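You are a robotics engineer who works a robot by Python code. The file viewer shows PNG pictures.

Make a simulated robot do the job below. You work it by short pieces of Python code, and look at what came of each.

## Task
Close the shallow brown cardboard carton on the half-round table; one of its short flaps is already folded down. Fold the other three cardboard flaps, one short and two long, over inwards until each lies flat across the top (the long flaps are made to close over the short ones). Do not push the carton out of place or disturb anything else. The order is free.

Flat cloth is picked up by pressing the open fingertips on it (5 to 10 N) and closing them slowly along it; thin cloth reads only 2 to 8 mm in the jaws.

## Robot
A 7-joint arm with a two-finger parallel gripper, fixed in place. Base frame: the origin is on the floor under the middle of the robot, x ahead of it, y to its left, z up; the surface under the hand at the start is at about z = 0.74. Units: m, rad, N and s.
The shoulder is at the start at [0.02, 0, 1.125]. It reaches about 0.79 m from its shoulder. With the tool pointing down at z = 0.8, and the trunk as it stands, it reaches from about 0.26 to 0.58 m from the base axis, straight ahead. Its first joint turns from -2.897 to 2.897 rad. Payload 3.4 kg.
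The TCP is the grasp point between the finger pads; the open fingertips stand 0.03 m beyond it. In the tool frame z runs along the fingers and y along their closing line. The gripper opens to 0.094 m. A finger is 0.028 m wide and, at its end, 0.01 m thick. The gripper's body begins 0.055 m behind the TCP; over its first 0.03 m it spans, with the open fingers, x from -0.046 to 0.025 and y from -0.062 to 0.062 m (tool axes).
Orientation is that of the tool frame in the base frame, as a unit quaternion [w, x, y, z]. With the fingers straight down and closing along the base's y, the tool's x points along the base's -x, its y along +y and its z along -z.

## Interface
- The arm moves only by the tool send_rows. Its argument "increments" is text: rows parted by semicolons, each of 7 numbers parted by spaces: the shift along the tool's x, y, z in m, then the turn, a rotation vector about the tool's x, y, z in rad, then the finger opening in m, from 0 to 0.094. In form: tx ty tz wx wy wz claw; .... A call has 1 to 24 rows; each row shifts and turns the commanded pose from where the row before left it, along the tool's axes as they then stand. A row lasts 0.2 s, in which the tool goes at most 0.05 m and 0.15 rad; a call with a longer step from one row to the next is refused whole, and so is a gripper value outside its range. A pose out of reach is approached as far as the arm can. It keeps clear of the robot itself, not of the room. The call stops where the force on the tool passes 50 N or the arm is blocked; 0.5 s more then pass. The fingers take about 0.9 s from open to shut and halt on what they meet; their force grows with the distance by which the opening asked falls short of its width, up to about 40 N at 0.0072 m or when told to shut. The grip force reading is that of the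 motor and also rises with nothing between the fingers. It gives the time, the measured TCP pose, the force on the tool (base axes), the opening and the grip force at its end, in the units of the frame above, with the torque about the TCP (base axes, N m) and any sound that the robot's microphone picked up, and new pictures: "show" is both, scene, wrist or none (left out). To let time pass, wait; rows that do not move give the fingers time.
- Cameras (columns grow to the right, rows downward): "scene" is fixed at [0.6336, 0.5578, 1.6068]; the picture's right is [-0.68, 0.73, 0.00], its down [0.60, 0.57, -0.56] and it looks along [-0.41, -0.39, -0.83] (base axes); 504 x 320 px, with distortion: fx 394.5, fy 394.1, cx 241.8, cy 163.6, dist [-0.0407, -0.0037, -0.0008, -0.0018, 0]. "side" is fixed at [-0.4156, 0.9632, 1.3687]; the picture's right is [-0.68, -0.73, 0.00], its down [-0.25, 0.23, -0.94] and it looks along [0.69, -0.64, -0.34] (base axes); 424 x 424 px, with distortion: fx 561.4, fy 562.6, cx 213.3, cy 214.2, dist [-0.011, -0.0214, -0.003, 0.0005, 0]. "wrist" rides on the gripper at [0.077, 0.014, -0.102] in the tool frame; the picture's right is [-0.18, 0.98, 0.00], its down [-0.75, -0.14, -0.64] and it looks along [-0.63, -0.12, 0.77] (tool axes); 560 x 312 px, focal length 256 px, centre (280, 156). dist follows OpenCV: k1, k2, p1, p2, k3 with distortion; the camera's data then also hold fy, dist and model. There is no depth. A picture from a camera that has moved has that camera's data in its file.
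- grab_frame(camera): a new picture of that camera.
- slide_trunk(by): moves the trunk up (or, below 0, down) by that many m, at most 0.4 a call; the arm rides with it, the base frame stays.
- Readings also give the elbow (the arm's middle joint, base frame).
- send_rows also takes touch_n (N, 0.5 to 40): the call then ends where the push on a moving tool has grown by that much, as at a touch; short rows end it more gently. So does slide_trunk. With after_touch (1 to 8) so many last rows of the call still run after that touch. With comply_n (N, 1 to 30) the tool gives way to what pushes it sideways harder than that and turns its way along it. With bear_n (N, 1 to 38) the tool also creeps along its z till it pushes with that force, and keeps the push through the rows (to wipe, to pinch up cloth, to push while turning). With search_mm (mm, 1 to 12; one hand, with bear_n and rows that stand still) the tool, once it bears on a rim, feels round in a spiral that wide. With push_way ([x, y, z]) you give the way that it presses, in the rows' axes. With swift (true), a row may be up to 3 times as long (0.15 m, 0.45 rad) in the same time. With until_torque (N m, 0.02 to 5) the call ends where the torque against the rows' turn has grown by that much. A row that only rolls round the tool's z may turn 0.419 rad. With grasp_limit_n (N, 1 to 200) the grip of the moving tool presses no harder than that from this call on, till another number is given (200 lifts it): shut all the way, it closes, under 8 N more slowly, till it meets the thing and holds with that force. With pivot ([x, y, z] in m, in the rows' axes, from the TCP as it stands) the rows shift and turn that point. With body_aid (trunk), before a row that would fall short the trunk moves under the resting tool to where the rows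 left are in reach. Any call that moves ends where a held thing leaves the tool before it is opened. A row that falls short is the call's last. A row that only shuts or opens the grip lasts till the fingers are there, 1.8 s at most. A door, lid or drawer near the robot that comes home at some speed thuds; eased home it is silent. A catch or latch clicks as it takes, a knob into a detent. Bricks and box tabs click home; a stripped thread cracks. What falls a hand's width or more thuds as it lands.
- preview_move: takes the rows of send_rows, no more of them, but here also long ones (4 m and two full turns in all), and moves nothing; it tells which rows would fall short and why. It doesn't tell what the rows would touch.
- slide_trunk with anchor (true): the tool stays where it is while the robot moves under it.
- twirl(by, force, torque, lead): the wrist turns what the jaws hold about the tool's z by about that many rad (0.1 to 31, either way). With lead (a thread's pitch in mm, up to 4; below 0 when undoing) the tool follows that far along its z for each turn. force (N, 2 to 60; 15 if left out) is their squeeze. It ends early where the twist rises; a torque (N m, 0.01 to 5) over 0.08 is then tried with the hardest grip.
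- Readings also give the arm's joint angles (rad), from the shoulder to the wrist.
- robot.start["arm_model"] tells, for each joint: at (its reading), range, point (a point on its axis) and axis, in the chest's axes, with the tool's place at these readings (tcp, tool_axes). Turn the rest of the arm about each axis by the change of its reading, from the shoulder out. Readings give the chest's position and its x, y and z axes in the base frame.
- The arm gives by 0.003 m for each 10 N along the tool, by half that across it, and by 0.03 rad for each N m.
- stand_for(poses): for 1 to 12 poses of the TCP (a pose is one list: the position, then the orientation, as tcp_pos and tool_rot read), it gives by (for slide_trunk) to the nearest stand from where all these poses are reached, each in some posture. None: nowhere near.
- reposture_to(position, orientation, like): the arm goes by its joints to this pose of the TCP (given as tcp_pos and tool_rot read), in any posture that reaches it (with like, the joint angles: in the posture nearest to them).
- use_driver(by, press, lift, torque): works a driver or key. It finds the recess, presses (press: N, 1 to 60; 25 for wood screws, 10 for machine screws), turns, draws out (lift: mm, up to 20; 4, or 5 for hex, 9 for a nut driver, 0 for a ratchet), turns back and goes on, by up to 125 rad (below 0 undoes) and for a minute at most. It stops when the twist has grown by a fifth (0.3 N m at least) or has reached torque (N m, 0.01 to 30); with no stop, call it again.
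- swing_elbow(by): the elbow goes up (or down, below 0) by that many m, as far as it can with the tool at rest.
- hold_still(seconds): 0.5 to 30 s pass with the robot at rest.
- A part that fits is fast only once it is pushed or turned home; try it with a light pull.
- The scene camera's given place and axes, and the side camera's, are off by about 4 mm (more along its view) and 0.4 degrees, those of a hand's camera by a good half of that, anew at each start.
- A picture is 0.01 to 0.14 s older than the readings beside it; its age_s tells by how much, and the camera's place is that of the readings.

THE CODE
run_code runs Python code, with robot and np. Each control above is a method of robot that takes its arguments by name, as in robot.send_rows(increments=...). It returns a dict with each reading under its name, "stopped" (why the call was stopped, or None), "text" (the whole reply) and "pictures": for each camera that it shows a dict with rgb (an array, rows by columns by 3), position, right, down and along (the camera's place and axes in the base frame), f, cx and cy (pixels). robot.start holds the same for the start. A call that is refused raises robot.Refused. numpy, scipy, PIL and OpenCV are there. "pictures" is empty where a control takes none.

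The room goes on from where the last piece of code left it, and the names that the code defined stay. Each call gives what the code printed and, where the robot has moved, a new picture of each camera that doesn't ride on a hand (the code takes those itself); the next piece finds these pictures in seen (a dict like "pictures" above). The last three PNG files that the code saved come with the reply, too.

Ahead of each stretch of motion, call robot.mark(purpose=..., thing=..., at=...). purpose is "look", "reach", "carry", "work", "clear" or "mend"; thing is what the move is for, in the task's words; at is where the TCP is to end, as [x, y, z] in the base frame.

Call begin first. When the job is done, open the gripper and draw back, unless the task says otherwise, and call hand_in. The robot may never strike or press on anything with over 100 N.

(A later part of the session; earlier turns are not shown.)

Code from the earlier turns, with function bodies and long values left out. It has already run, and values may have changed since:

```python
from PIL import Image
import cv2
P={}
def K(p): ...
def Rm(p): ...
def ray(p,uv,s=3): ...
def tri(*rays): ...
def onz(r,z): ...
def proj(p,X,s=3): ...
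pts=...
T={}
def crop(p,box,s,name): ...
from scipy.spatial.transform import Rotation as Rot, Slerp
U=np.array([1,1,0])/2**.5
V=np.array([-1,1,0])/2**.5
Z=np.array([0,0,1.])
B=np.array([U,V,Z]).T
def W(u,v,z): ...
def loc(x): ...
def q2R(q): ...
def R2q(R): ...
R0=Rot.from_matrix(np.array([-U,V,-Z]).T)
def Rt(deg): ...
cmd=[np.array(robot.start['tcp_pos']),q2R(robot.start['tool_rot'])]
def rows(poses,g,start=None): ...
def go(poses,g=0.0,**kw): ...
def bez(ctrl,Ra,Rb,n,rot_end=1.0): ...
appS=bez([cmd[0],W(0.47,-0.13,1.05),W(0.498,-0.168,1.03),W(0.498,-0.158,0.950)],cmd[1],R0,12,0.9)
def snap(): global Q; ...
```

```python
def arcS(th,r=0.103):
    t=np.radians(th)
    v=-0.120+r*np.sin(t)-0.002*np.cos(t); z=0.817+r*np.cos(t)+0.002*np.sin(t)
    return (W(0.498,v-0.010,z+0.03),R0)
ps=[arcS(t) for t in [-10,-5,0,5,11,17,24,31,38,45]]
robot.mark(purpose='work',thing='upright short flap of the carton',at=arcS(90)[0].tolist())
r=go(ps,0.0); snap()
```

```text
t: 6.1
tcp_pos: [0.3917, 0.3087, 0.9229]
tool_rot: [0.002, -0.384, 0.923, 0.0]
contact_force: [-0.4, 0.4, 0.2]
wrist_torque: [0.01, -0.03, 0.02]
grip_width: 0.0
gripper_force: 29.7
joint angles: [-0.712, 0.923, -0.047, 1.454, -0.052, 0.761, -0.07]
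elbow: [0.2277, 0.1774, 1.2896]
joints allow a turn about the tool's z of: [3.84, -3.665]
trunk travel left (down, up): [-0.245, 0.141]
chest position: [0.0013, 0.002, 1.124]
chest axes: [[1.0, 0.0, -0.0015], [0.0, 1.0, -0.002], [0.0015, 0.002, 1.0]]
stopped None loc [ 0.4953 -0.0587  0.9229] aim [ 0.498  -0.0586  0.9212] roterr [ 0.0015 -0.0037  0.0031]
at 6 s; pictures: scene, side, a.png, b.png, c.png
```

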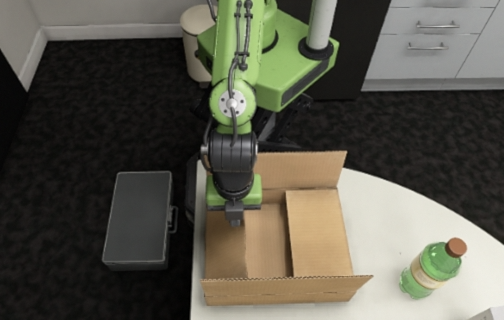

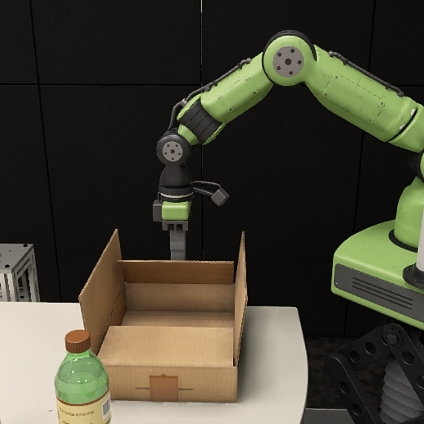

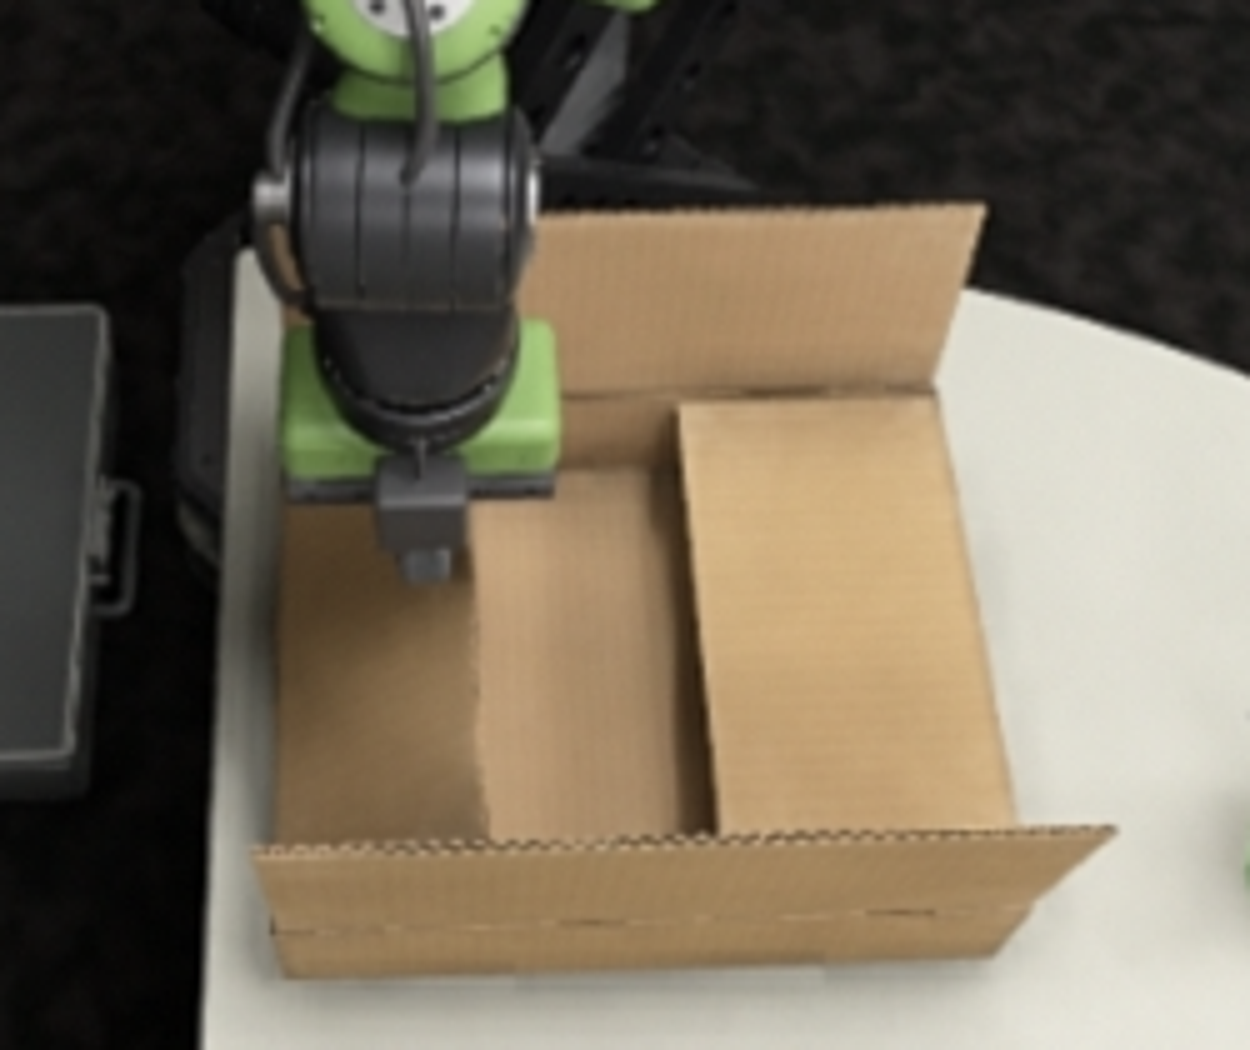

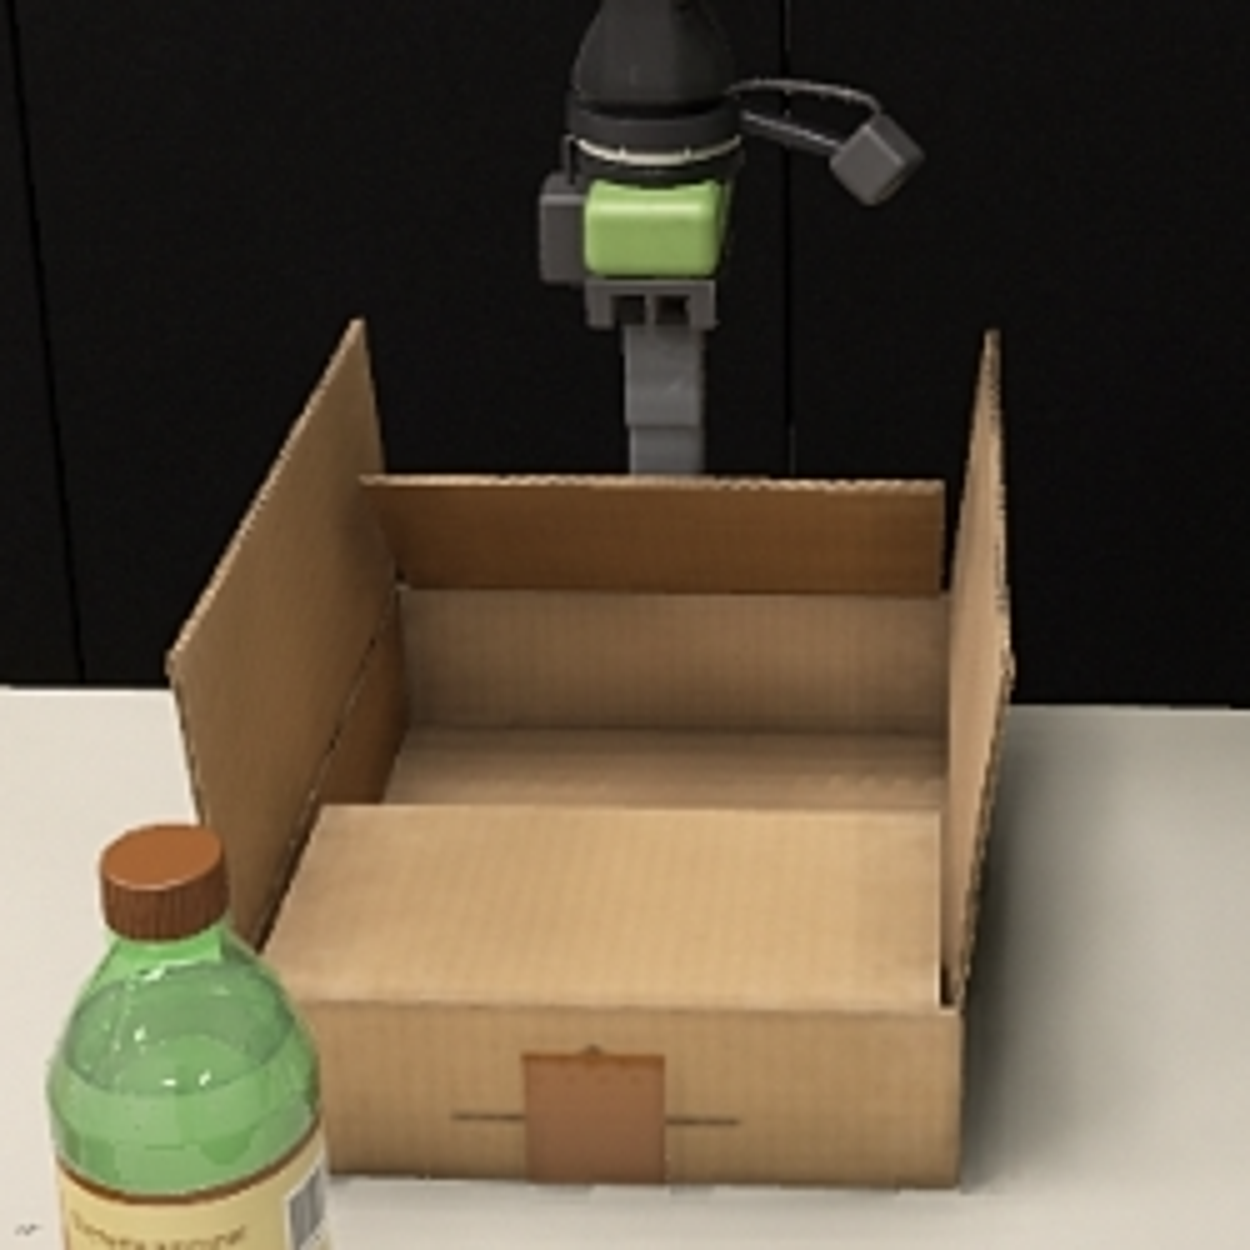

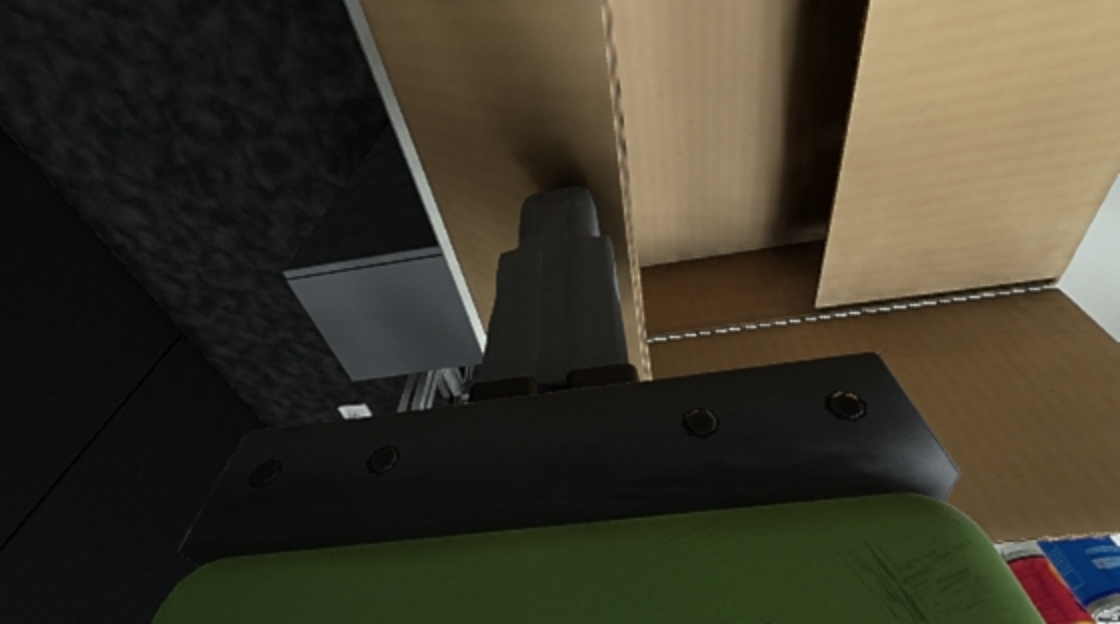

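```python
ps=[arcS(t) for t in [51,58,65,72,79,85,89,92]]
r=go(ps,0.0); snap()
```

```text
t: 8.1
tcp_pos: [0.3714, 0.331, 0.8464]
tool_rot: [0.001, -0.384, 0.923, 0.0]
contact_force: [0.7, 0.0, 0.3]
wrist_torque: [-0.03, 0.0, 0.01]
grip_width: 0.0
gripper_force: 30.0
joint angles: [-0.764, 1.093, -0.019, 1.428, -0.021, 0.618, -0.021]
elbow: [0.2375, 0.2068, 1.2408]
joints allow a turn about the tool's z of: [3.84, -3.84]
trunk travel left (down, up): [-0.245, 0.141]
chest position: [0.0014, 0.0021, 1.124]
chest axes: [[1.0, 0.0, -0.0015], [0.0, 1.0, -0.0021], [0.0015, 0.0021, 1.0]]
stopped None loc [ 0.4967 -0.0286  0.8464] aim [ 0.498  -0.027   0.8454] roterr [ 0.0008 -0.0018  0.0031]
at 8 s; pictures: scene, side, a.png, b.png, c.png
```

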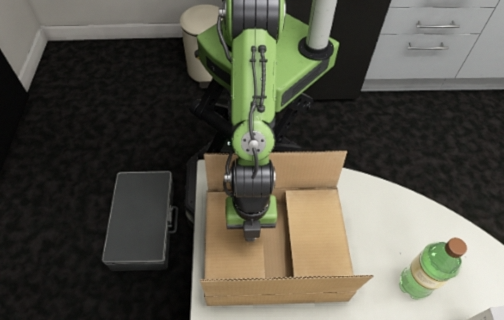

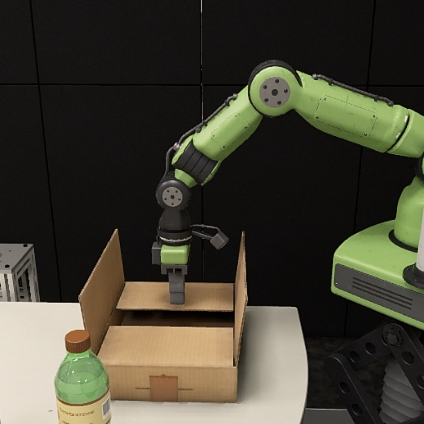

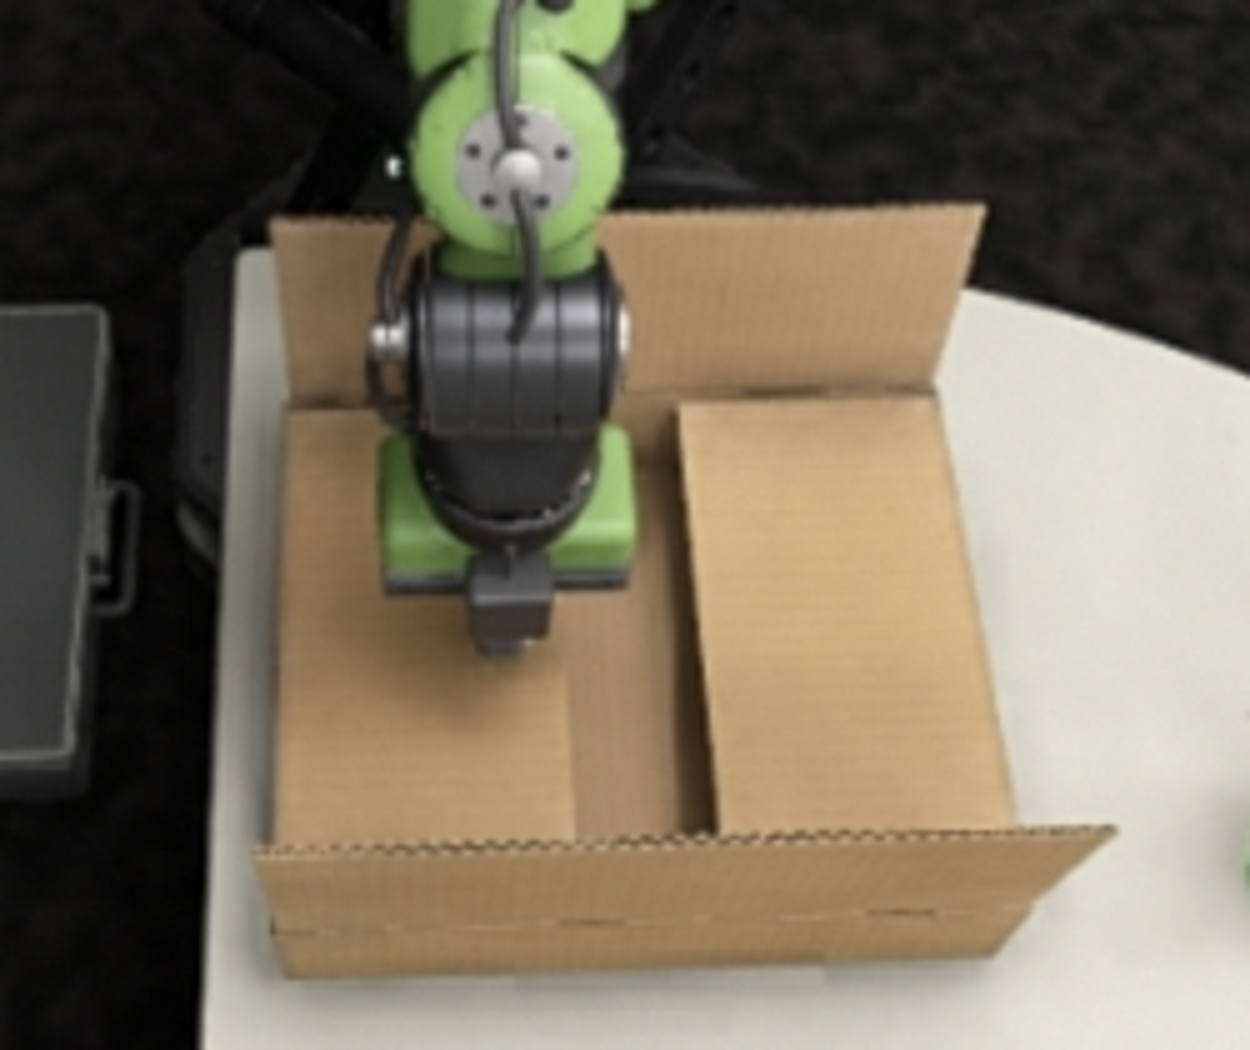

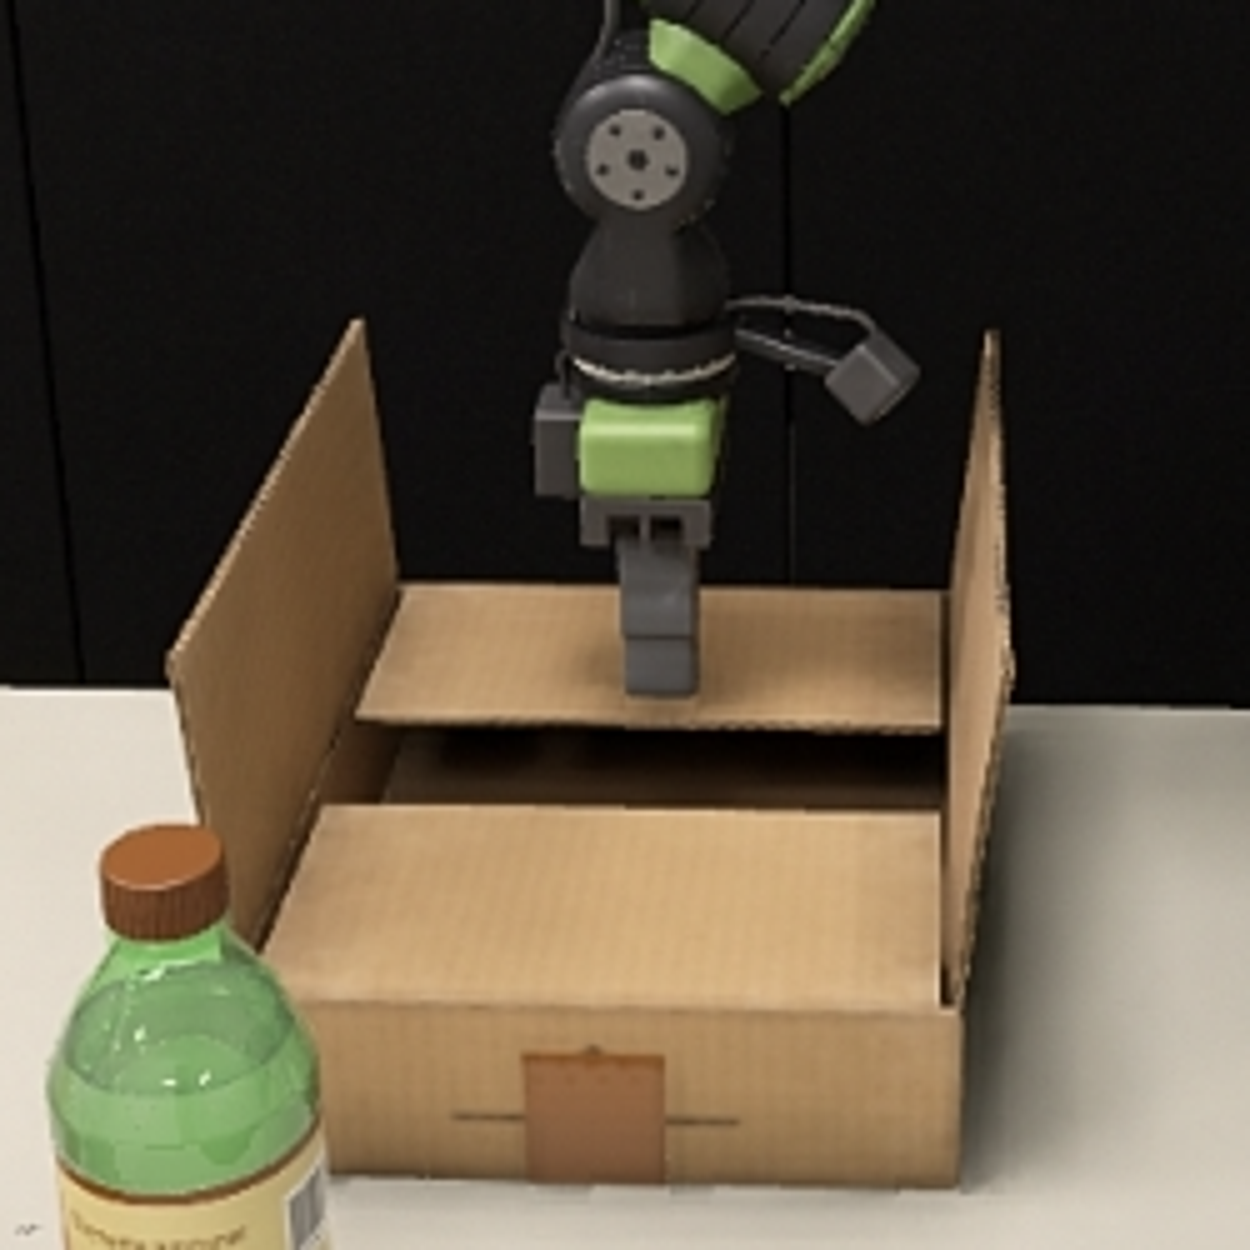

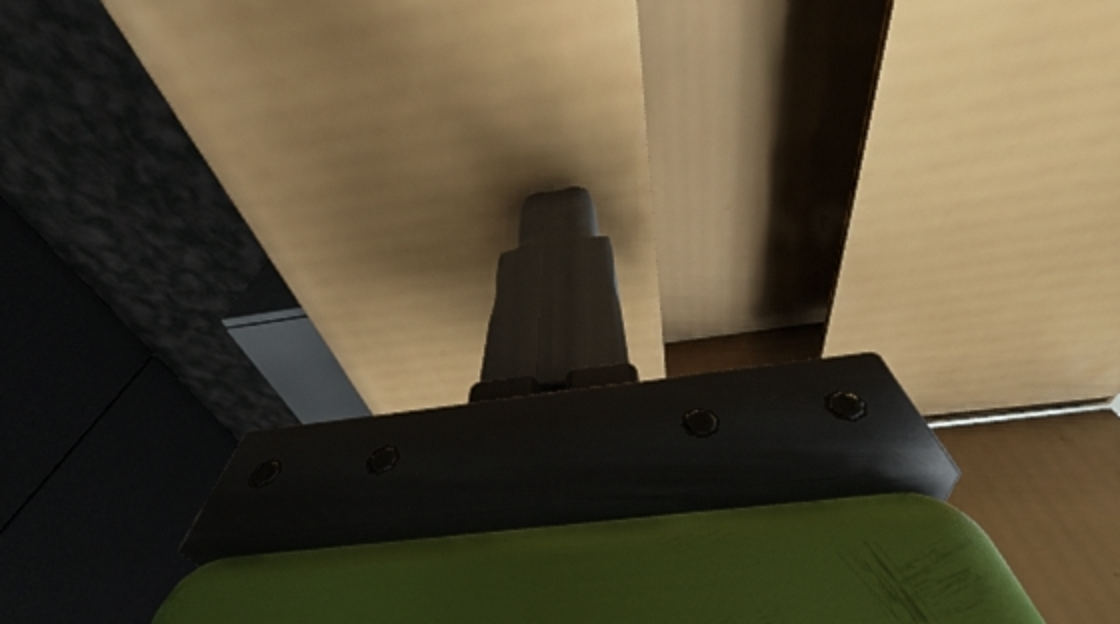

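```python
Qs=Q
ps=bez([cmd[0],W(0.498,-0.027,0.91),W(0.470,-0.012,0.965)],R0,R0,5)
robot.mark(purpose='clear',thing='folded short flap of the carton',at=ps[-1][0].tolist())
r=go(ps,0.0); snap()
```

```text
t: 9.6
tcp_pos: [0.3377, 0.3219, 0.9686]
tool_rot: [0.001, -0.384, 0.923, 0.0]
contact_force: [-0.8, 0.8, 0.3]
wrist_torque: [0.03, 0.01, 0.03]
grip_width: 0.0
gripper_force: 30.3
joint angles: [-0.791, 0.756, -0.003, 1.616, -0.003, 0.764, 0.002]
elbow: [0.188, 0.1761, 1.3363]
joints allow a turn about the tool's z of: [3.491, -3.491]
trunk travel left (down, up): [-0.245, 0.141]
chest position: [0.0022, 0.0021, 1.1242]
chest axes: [[1.0, 0.0, -0.0011], [0.0, 1.0, -0.0019], [0.0011, 0.0019, 1.0]]
stopped None loc [ 0.4664 -0.0112  0.9686] aim [ 0.47  -0.012  0.965] roterr [ 0.0008 -0.0018  0.0031]
at 10 s; pictures: scene, side, a.png, b.png, c.png
```

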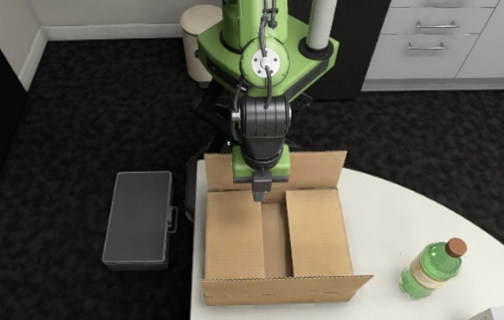

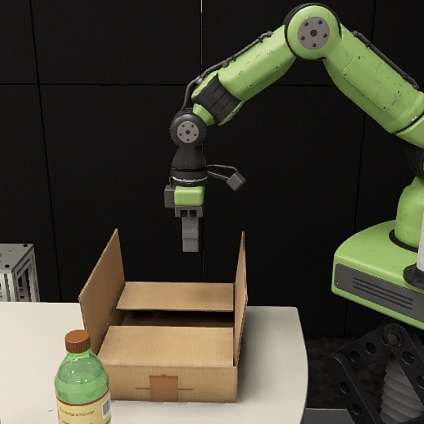

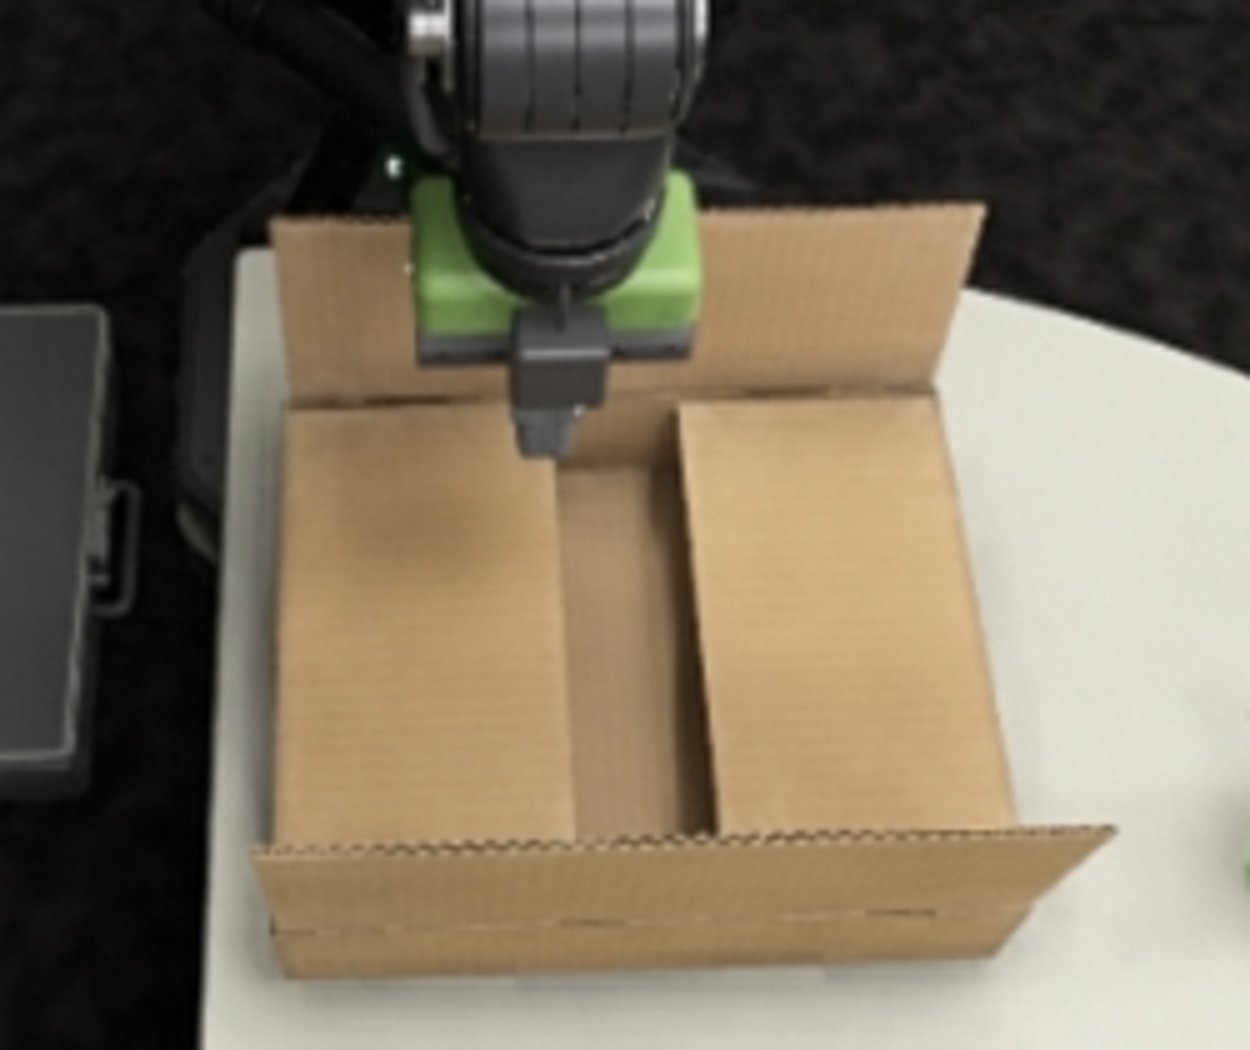

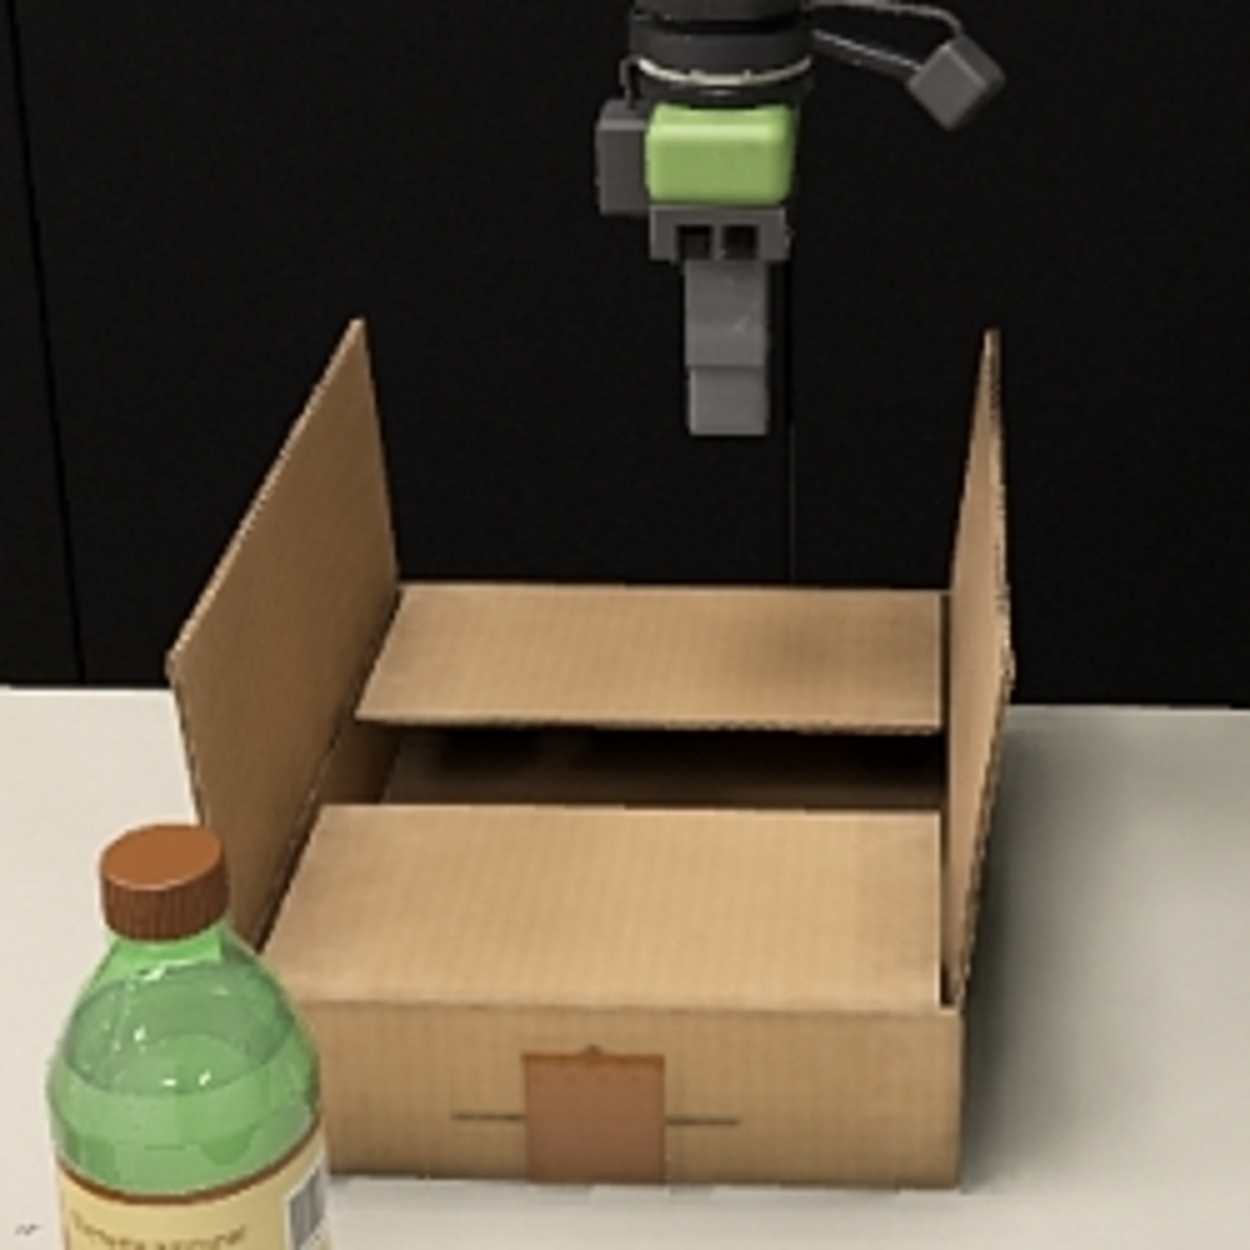

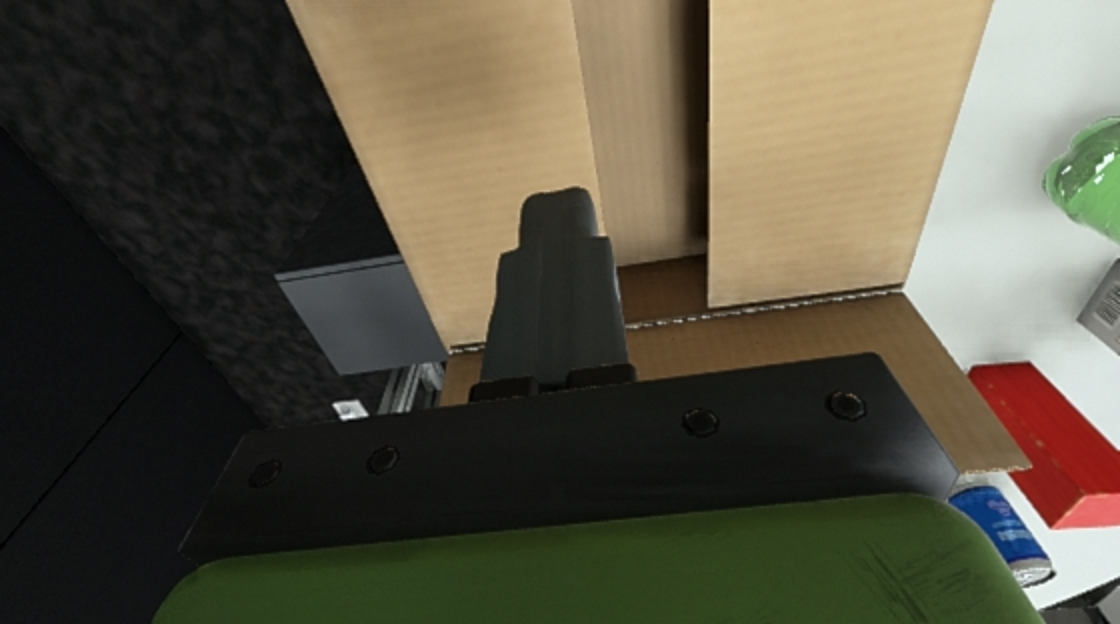

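```python
ps=bez([cmd[0],W(0.44,0.005,1.02),W(0.37,0.028,1.02),W(0.318,0.031,1.025),W(0.332,0.031,0.952)],R0,R0,11)
for p,R in ps: print(loc(p))
pv=robot.preview_move(increments=rows(ps,0))['text']; print(pv)
if 'every row' in pv:
    robot.mark(purpose='reach',thing='near long flap of the carton',at=ps[-1][0].tolist())
    r=go(ps,0.0); snap()
```

```text
[ 0.4647 -0.0092  0.9735]
[ 0.455  -0.0046  0.9847]
[0.4405 0.0014 0.9961]
[0.4216 0.0082 1.0055]
[0.3996 0.015  1.0116]
[0.3761 0.0212 1.0135]
[0.3533 0.0264 1.0093]
[0.3362 0.0296 0.996 ]
[0.3303 0.0307 0.9778]
[0.3304 0.031  0.9623]
[0.332 0.031 0.952]
every row is in reach
t: 12.1
tcp_pos: [0.2114, 0.2536, 0.9543]
tool_rot: [0.001, -0.384, 0.923, 0.0]
contact_force: [0.2, 0.0, 0.0]
wrist_torque: [-0.04, -0.03, -0.02]
grip_width: 0.0
gripper_force: 29.6
joint angles: [-0.876, 0.52, 0.072, 2.248, 0.038, 0.372, 0.136]
elbow: [0.1392, 0.147, 1.3865]
joints allow a turn about the tool's z of: [2.793, -3.142]
trunk travel left (down, up): [-0.245, 0.141]
chest position: [0.0019, 0.002, 1.1242]
chest axes: [[1.0, 0.0, -0.0009], [0.0, 1.0, -0.0018], [0.0009, 0.0018, 1.0]]
stopped None loc [0.3288 0.0298 0.9543] aim [0.332 0.031 0.952] roterr [ 0.0008 -0.0018  0.0031]
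at 12 s; pictures: scene, side, a.png, b.png, c.png
```

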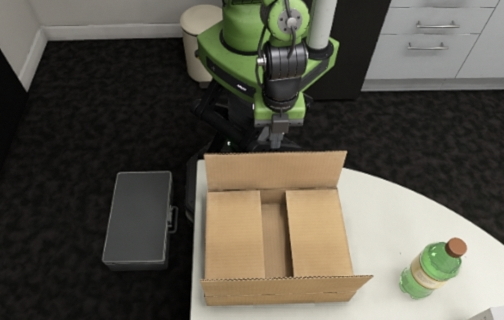

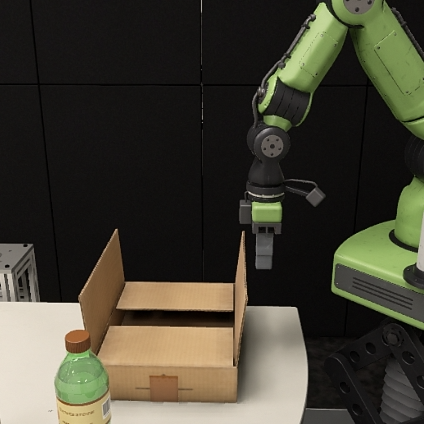

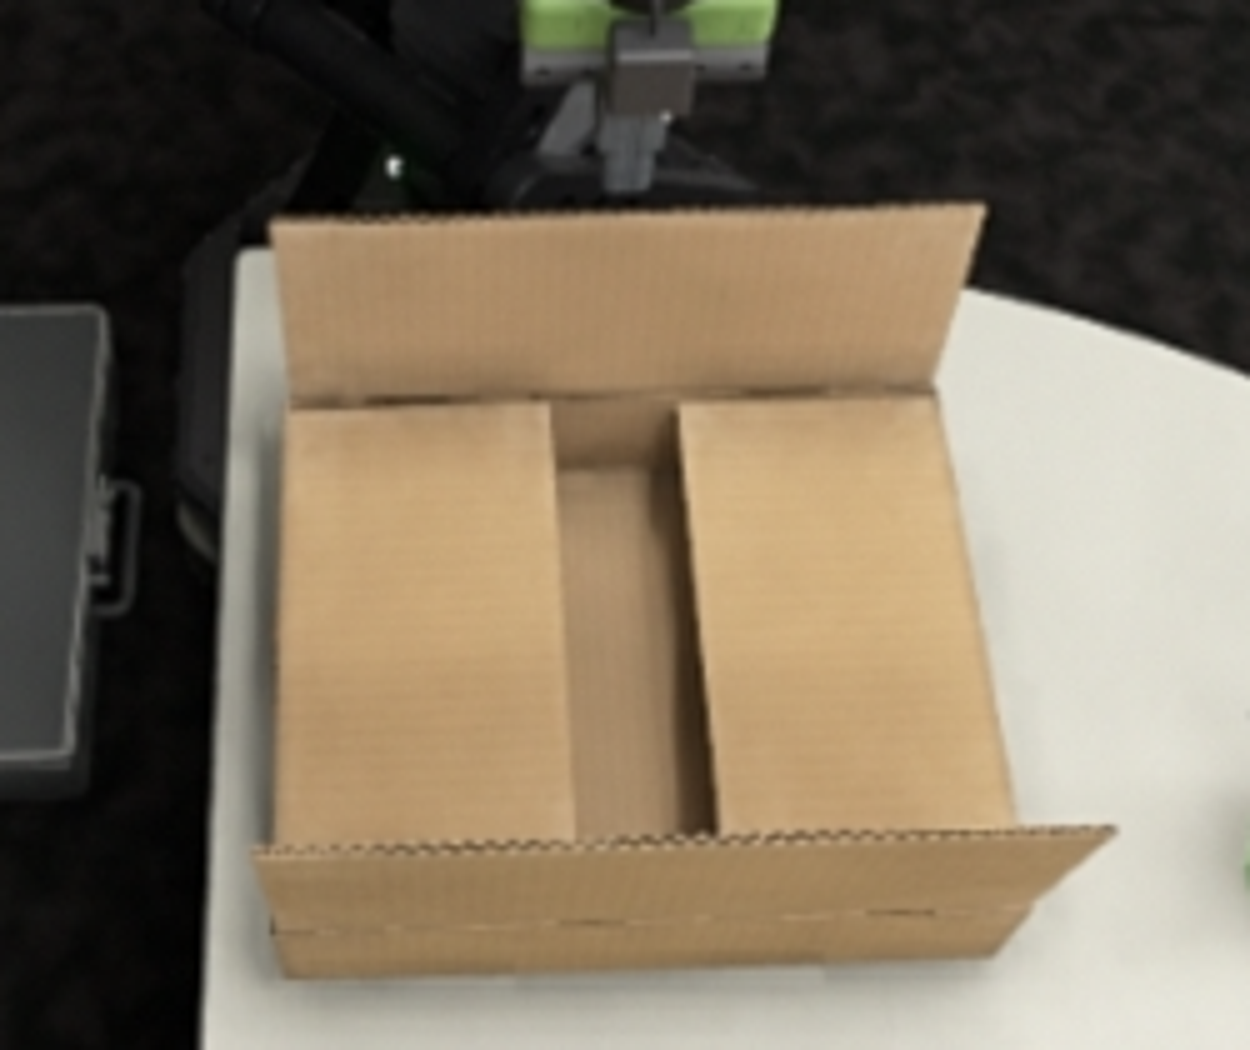

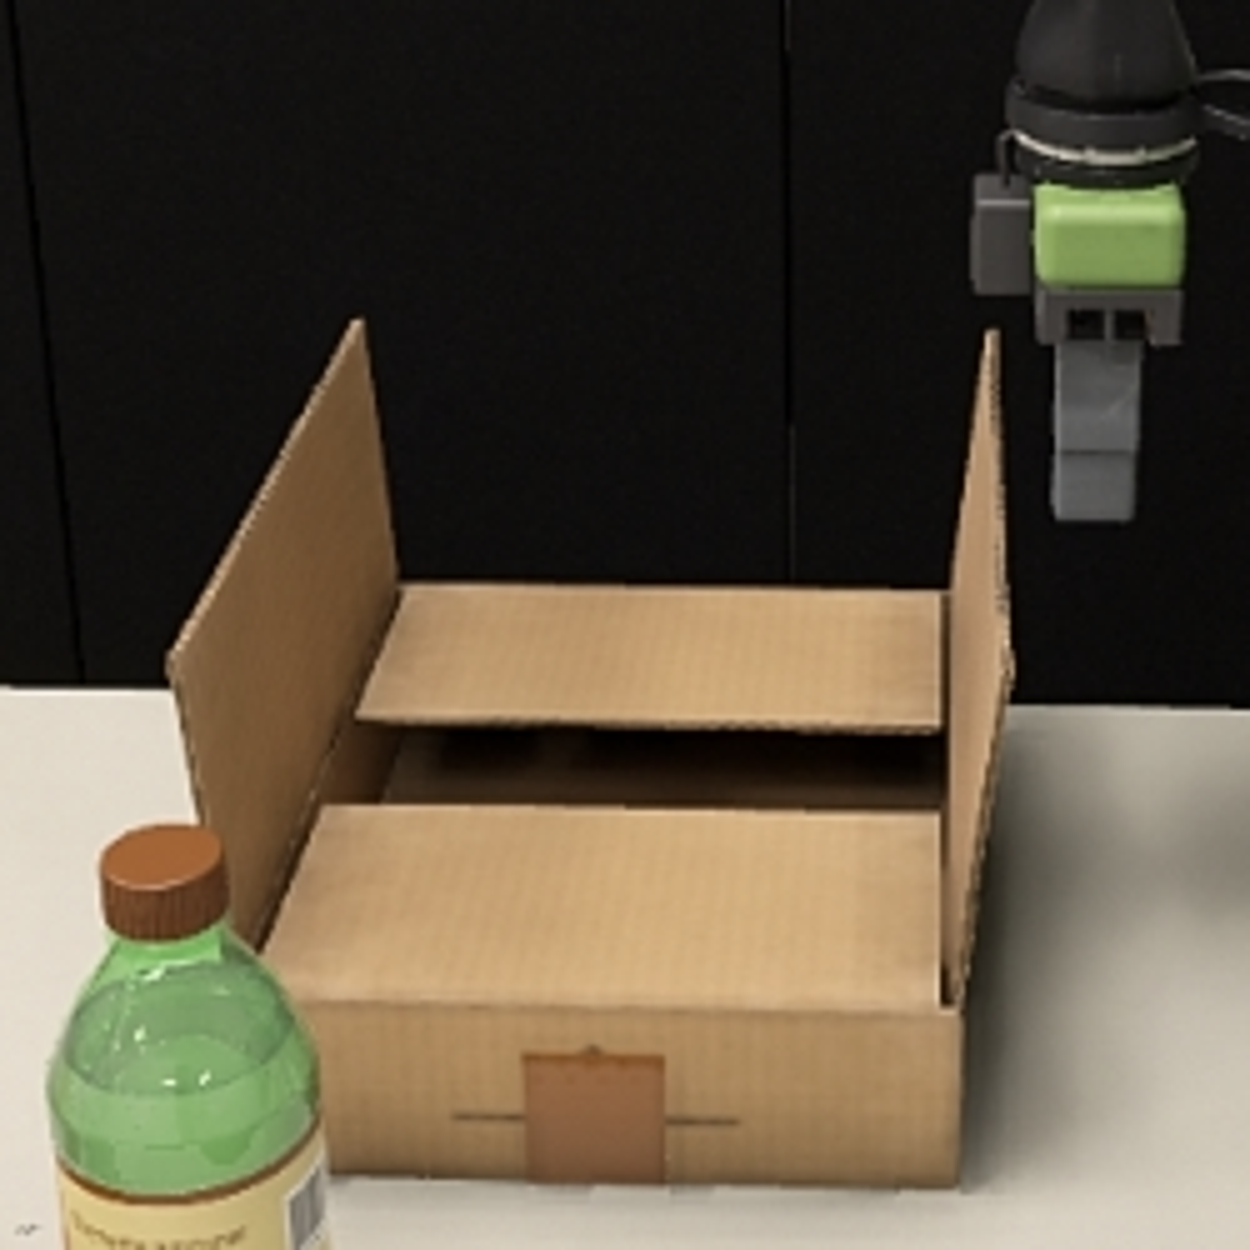

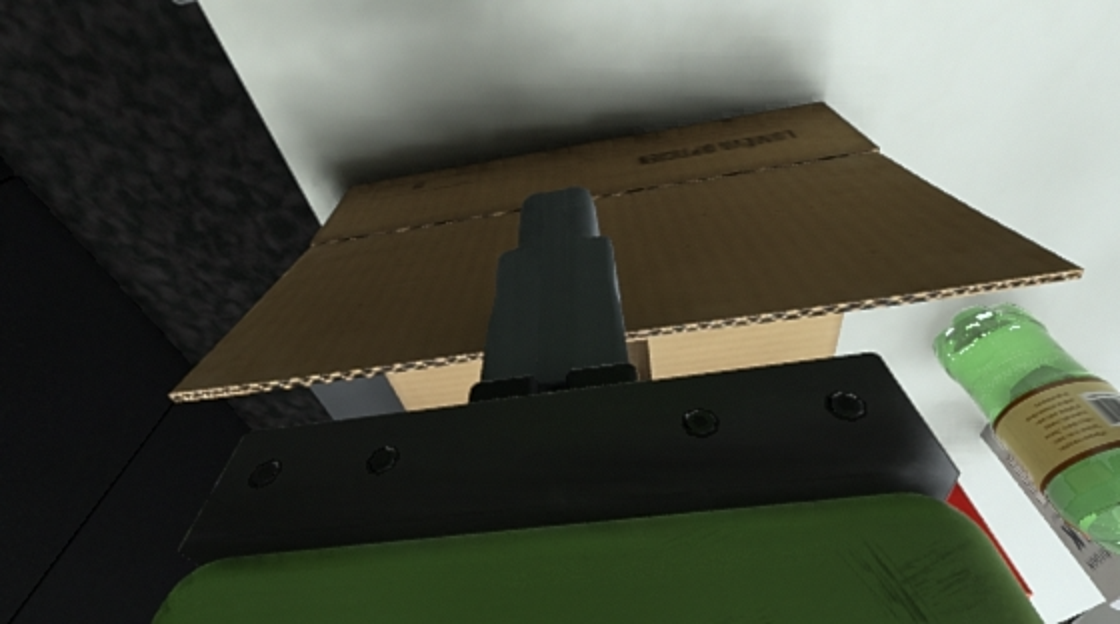

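```python
cmd[0]=cmd[0]+W(-0.0027,-0.0004,0.0018)
def arcN(th,r=0.102):
    t=np.radians(th)
    u=0.378+r*np.sin(t)-0.002*np.cos(t); z=0.821+r*np.cos(t)+0.002*np.sin(t)
    return (W(u-0.014,0.031,z+0.03),R0)
robot.mark(purpose='work',thing='near long flap of the carton',at=arcN(90)[0].tolist())
r=go([arcN(t) for t in [-13,-8,-3,2,8,14,21,28,35,42,49,56,63,70,76,82,86]],0.0)
if not r['stopped'] and np.linalg.norm(r['contact_force'])<3:
    r=go([arcN(t) for t in [88,90]],0.0,touch_n=3)
snap()
```

```text
t: 16.0
tcp_pos: [0.3081, 0.3497, 0.8607]
tool_rot: [0.001, -0.384, 0.923, 0.0]
contact_force: [0.2, 0.7, 0.0]
wrist_torque: [-0.03, -0.02, 0.0]
grip_width: 0.0
gripper_force: 30.2
joint angles: [-0.874, 0.998, 0.019, 1.606, 0.019, 0.534, 0.086]
elbow: [0.2022, 0.223, 1.2712]
joints allow a turn about the tool's z of: [3.491, -3.665]
trunk travel left (down, up): [-0.245, 0.141]
chest position: [0.0024, 0.0024, 1.1247]
chest axes: [[1.0, 0.0, -0.0013], [0.0, 1.0, -0.0021], [0.0013, 0.0021, 1.0]]
stopped None loc [0.4651 0.0294 0.8607] aim [0.4656 0.031  0.8601] roterr [ 0.0008 -0.0018  0.0031]
t: 16.9
tcp_pos: [0.3068, 0.3521, 0.8532]
tool_rot: [0.001, -0.384, 0.923, 0.0]
contact_force: [-0.1, -0.1, 0.1]
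wrist_torque: [-0.02, -0.02, -0.02]
grip_width: 0.0
gripper_force: 30.0
joint angles: [-0.876, 1.021, 0.021, 1.593, 0.021, 0.524, 0.087]
elbow: [0.2065, 0.2261, 1.2642]
joints allow a turn about the tool's z of: [3.491, -3.665]
trunk travel left (down, up): [-0.245, 0.141]
chest position: [0.0023, 0.0024, 1.1247]
chest axes: [[1.0, 0.0, -0.0013], [0.0, 1.0, -0.0022], [0.0013, 0.0022, 1.0]]
stopped None loc [0.4659 0.032  0.8532] aim [0.466 0.031 0.853] roterr [ 0.0008 -0.0018  0.0031]
at 17 s; pictures: scene, side, a.png, b.png, c.png
```

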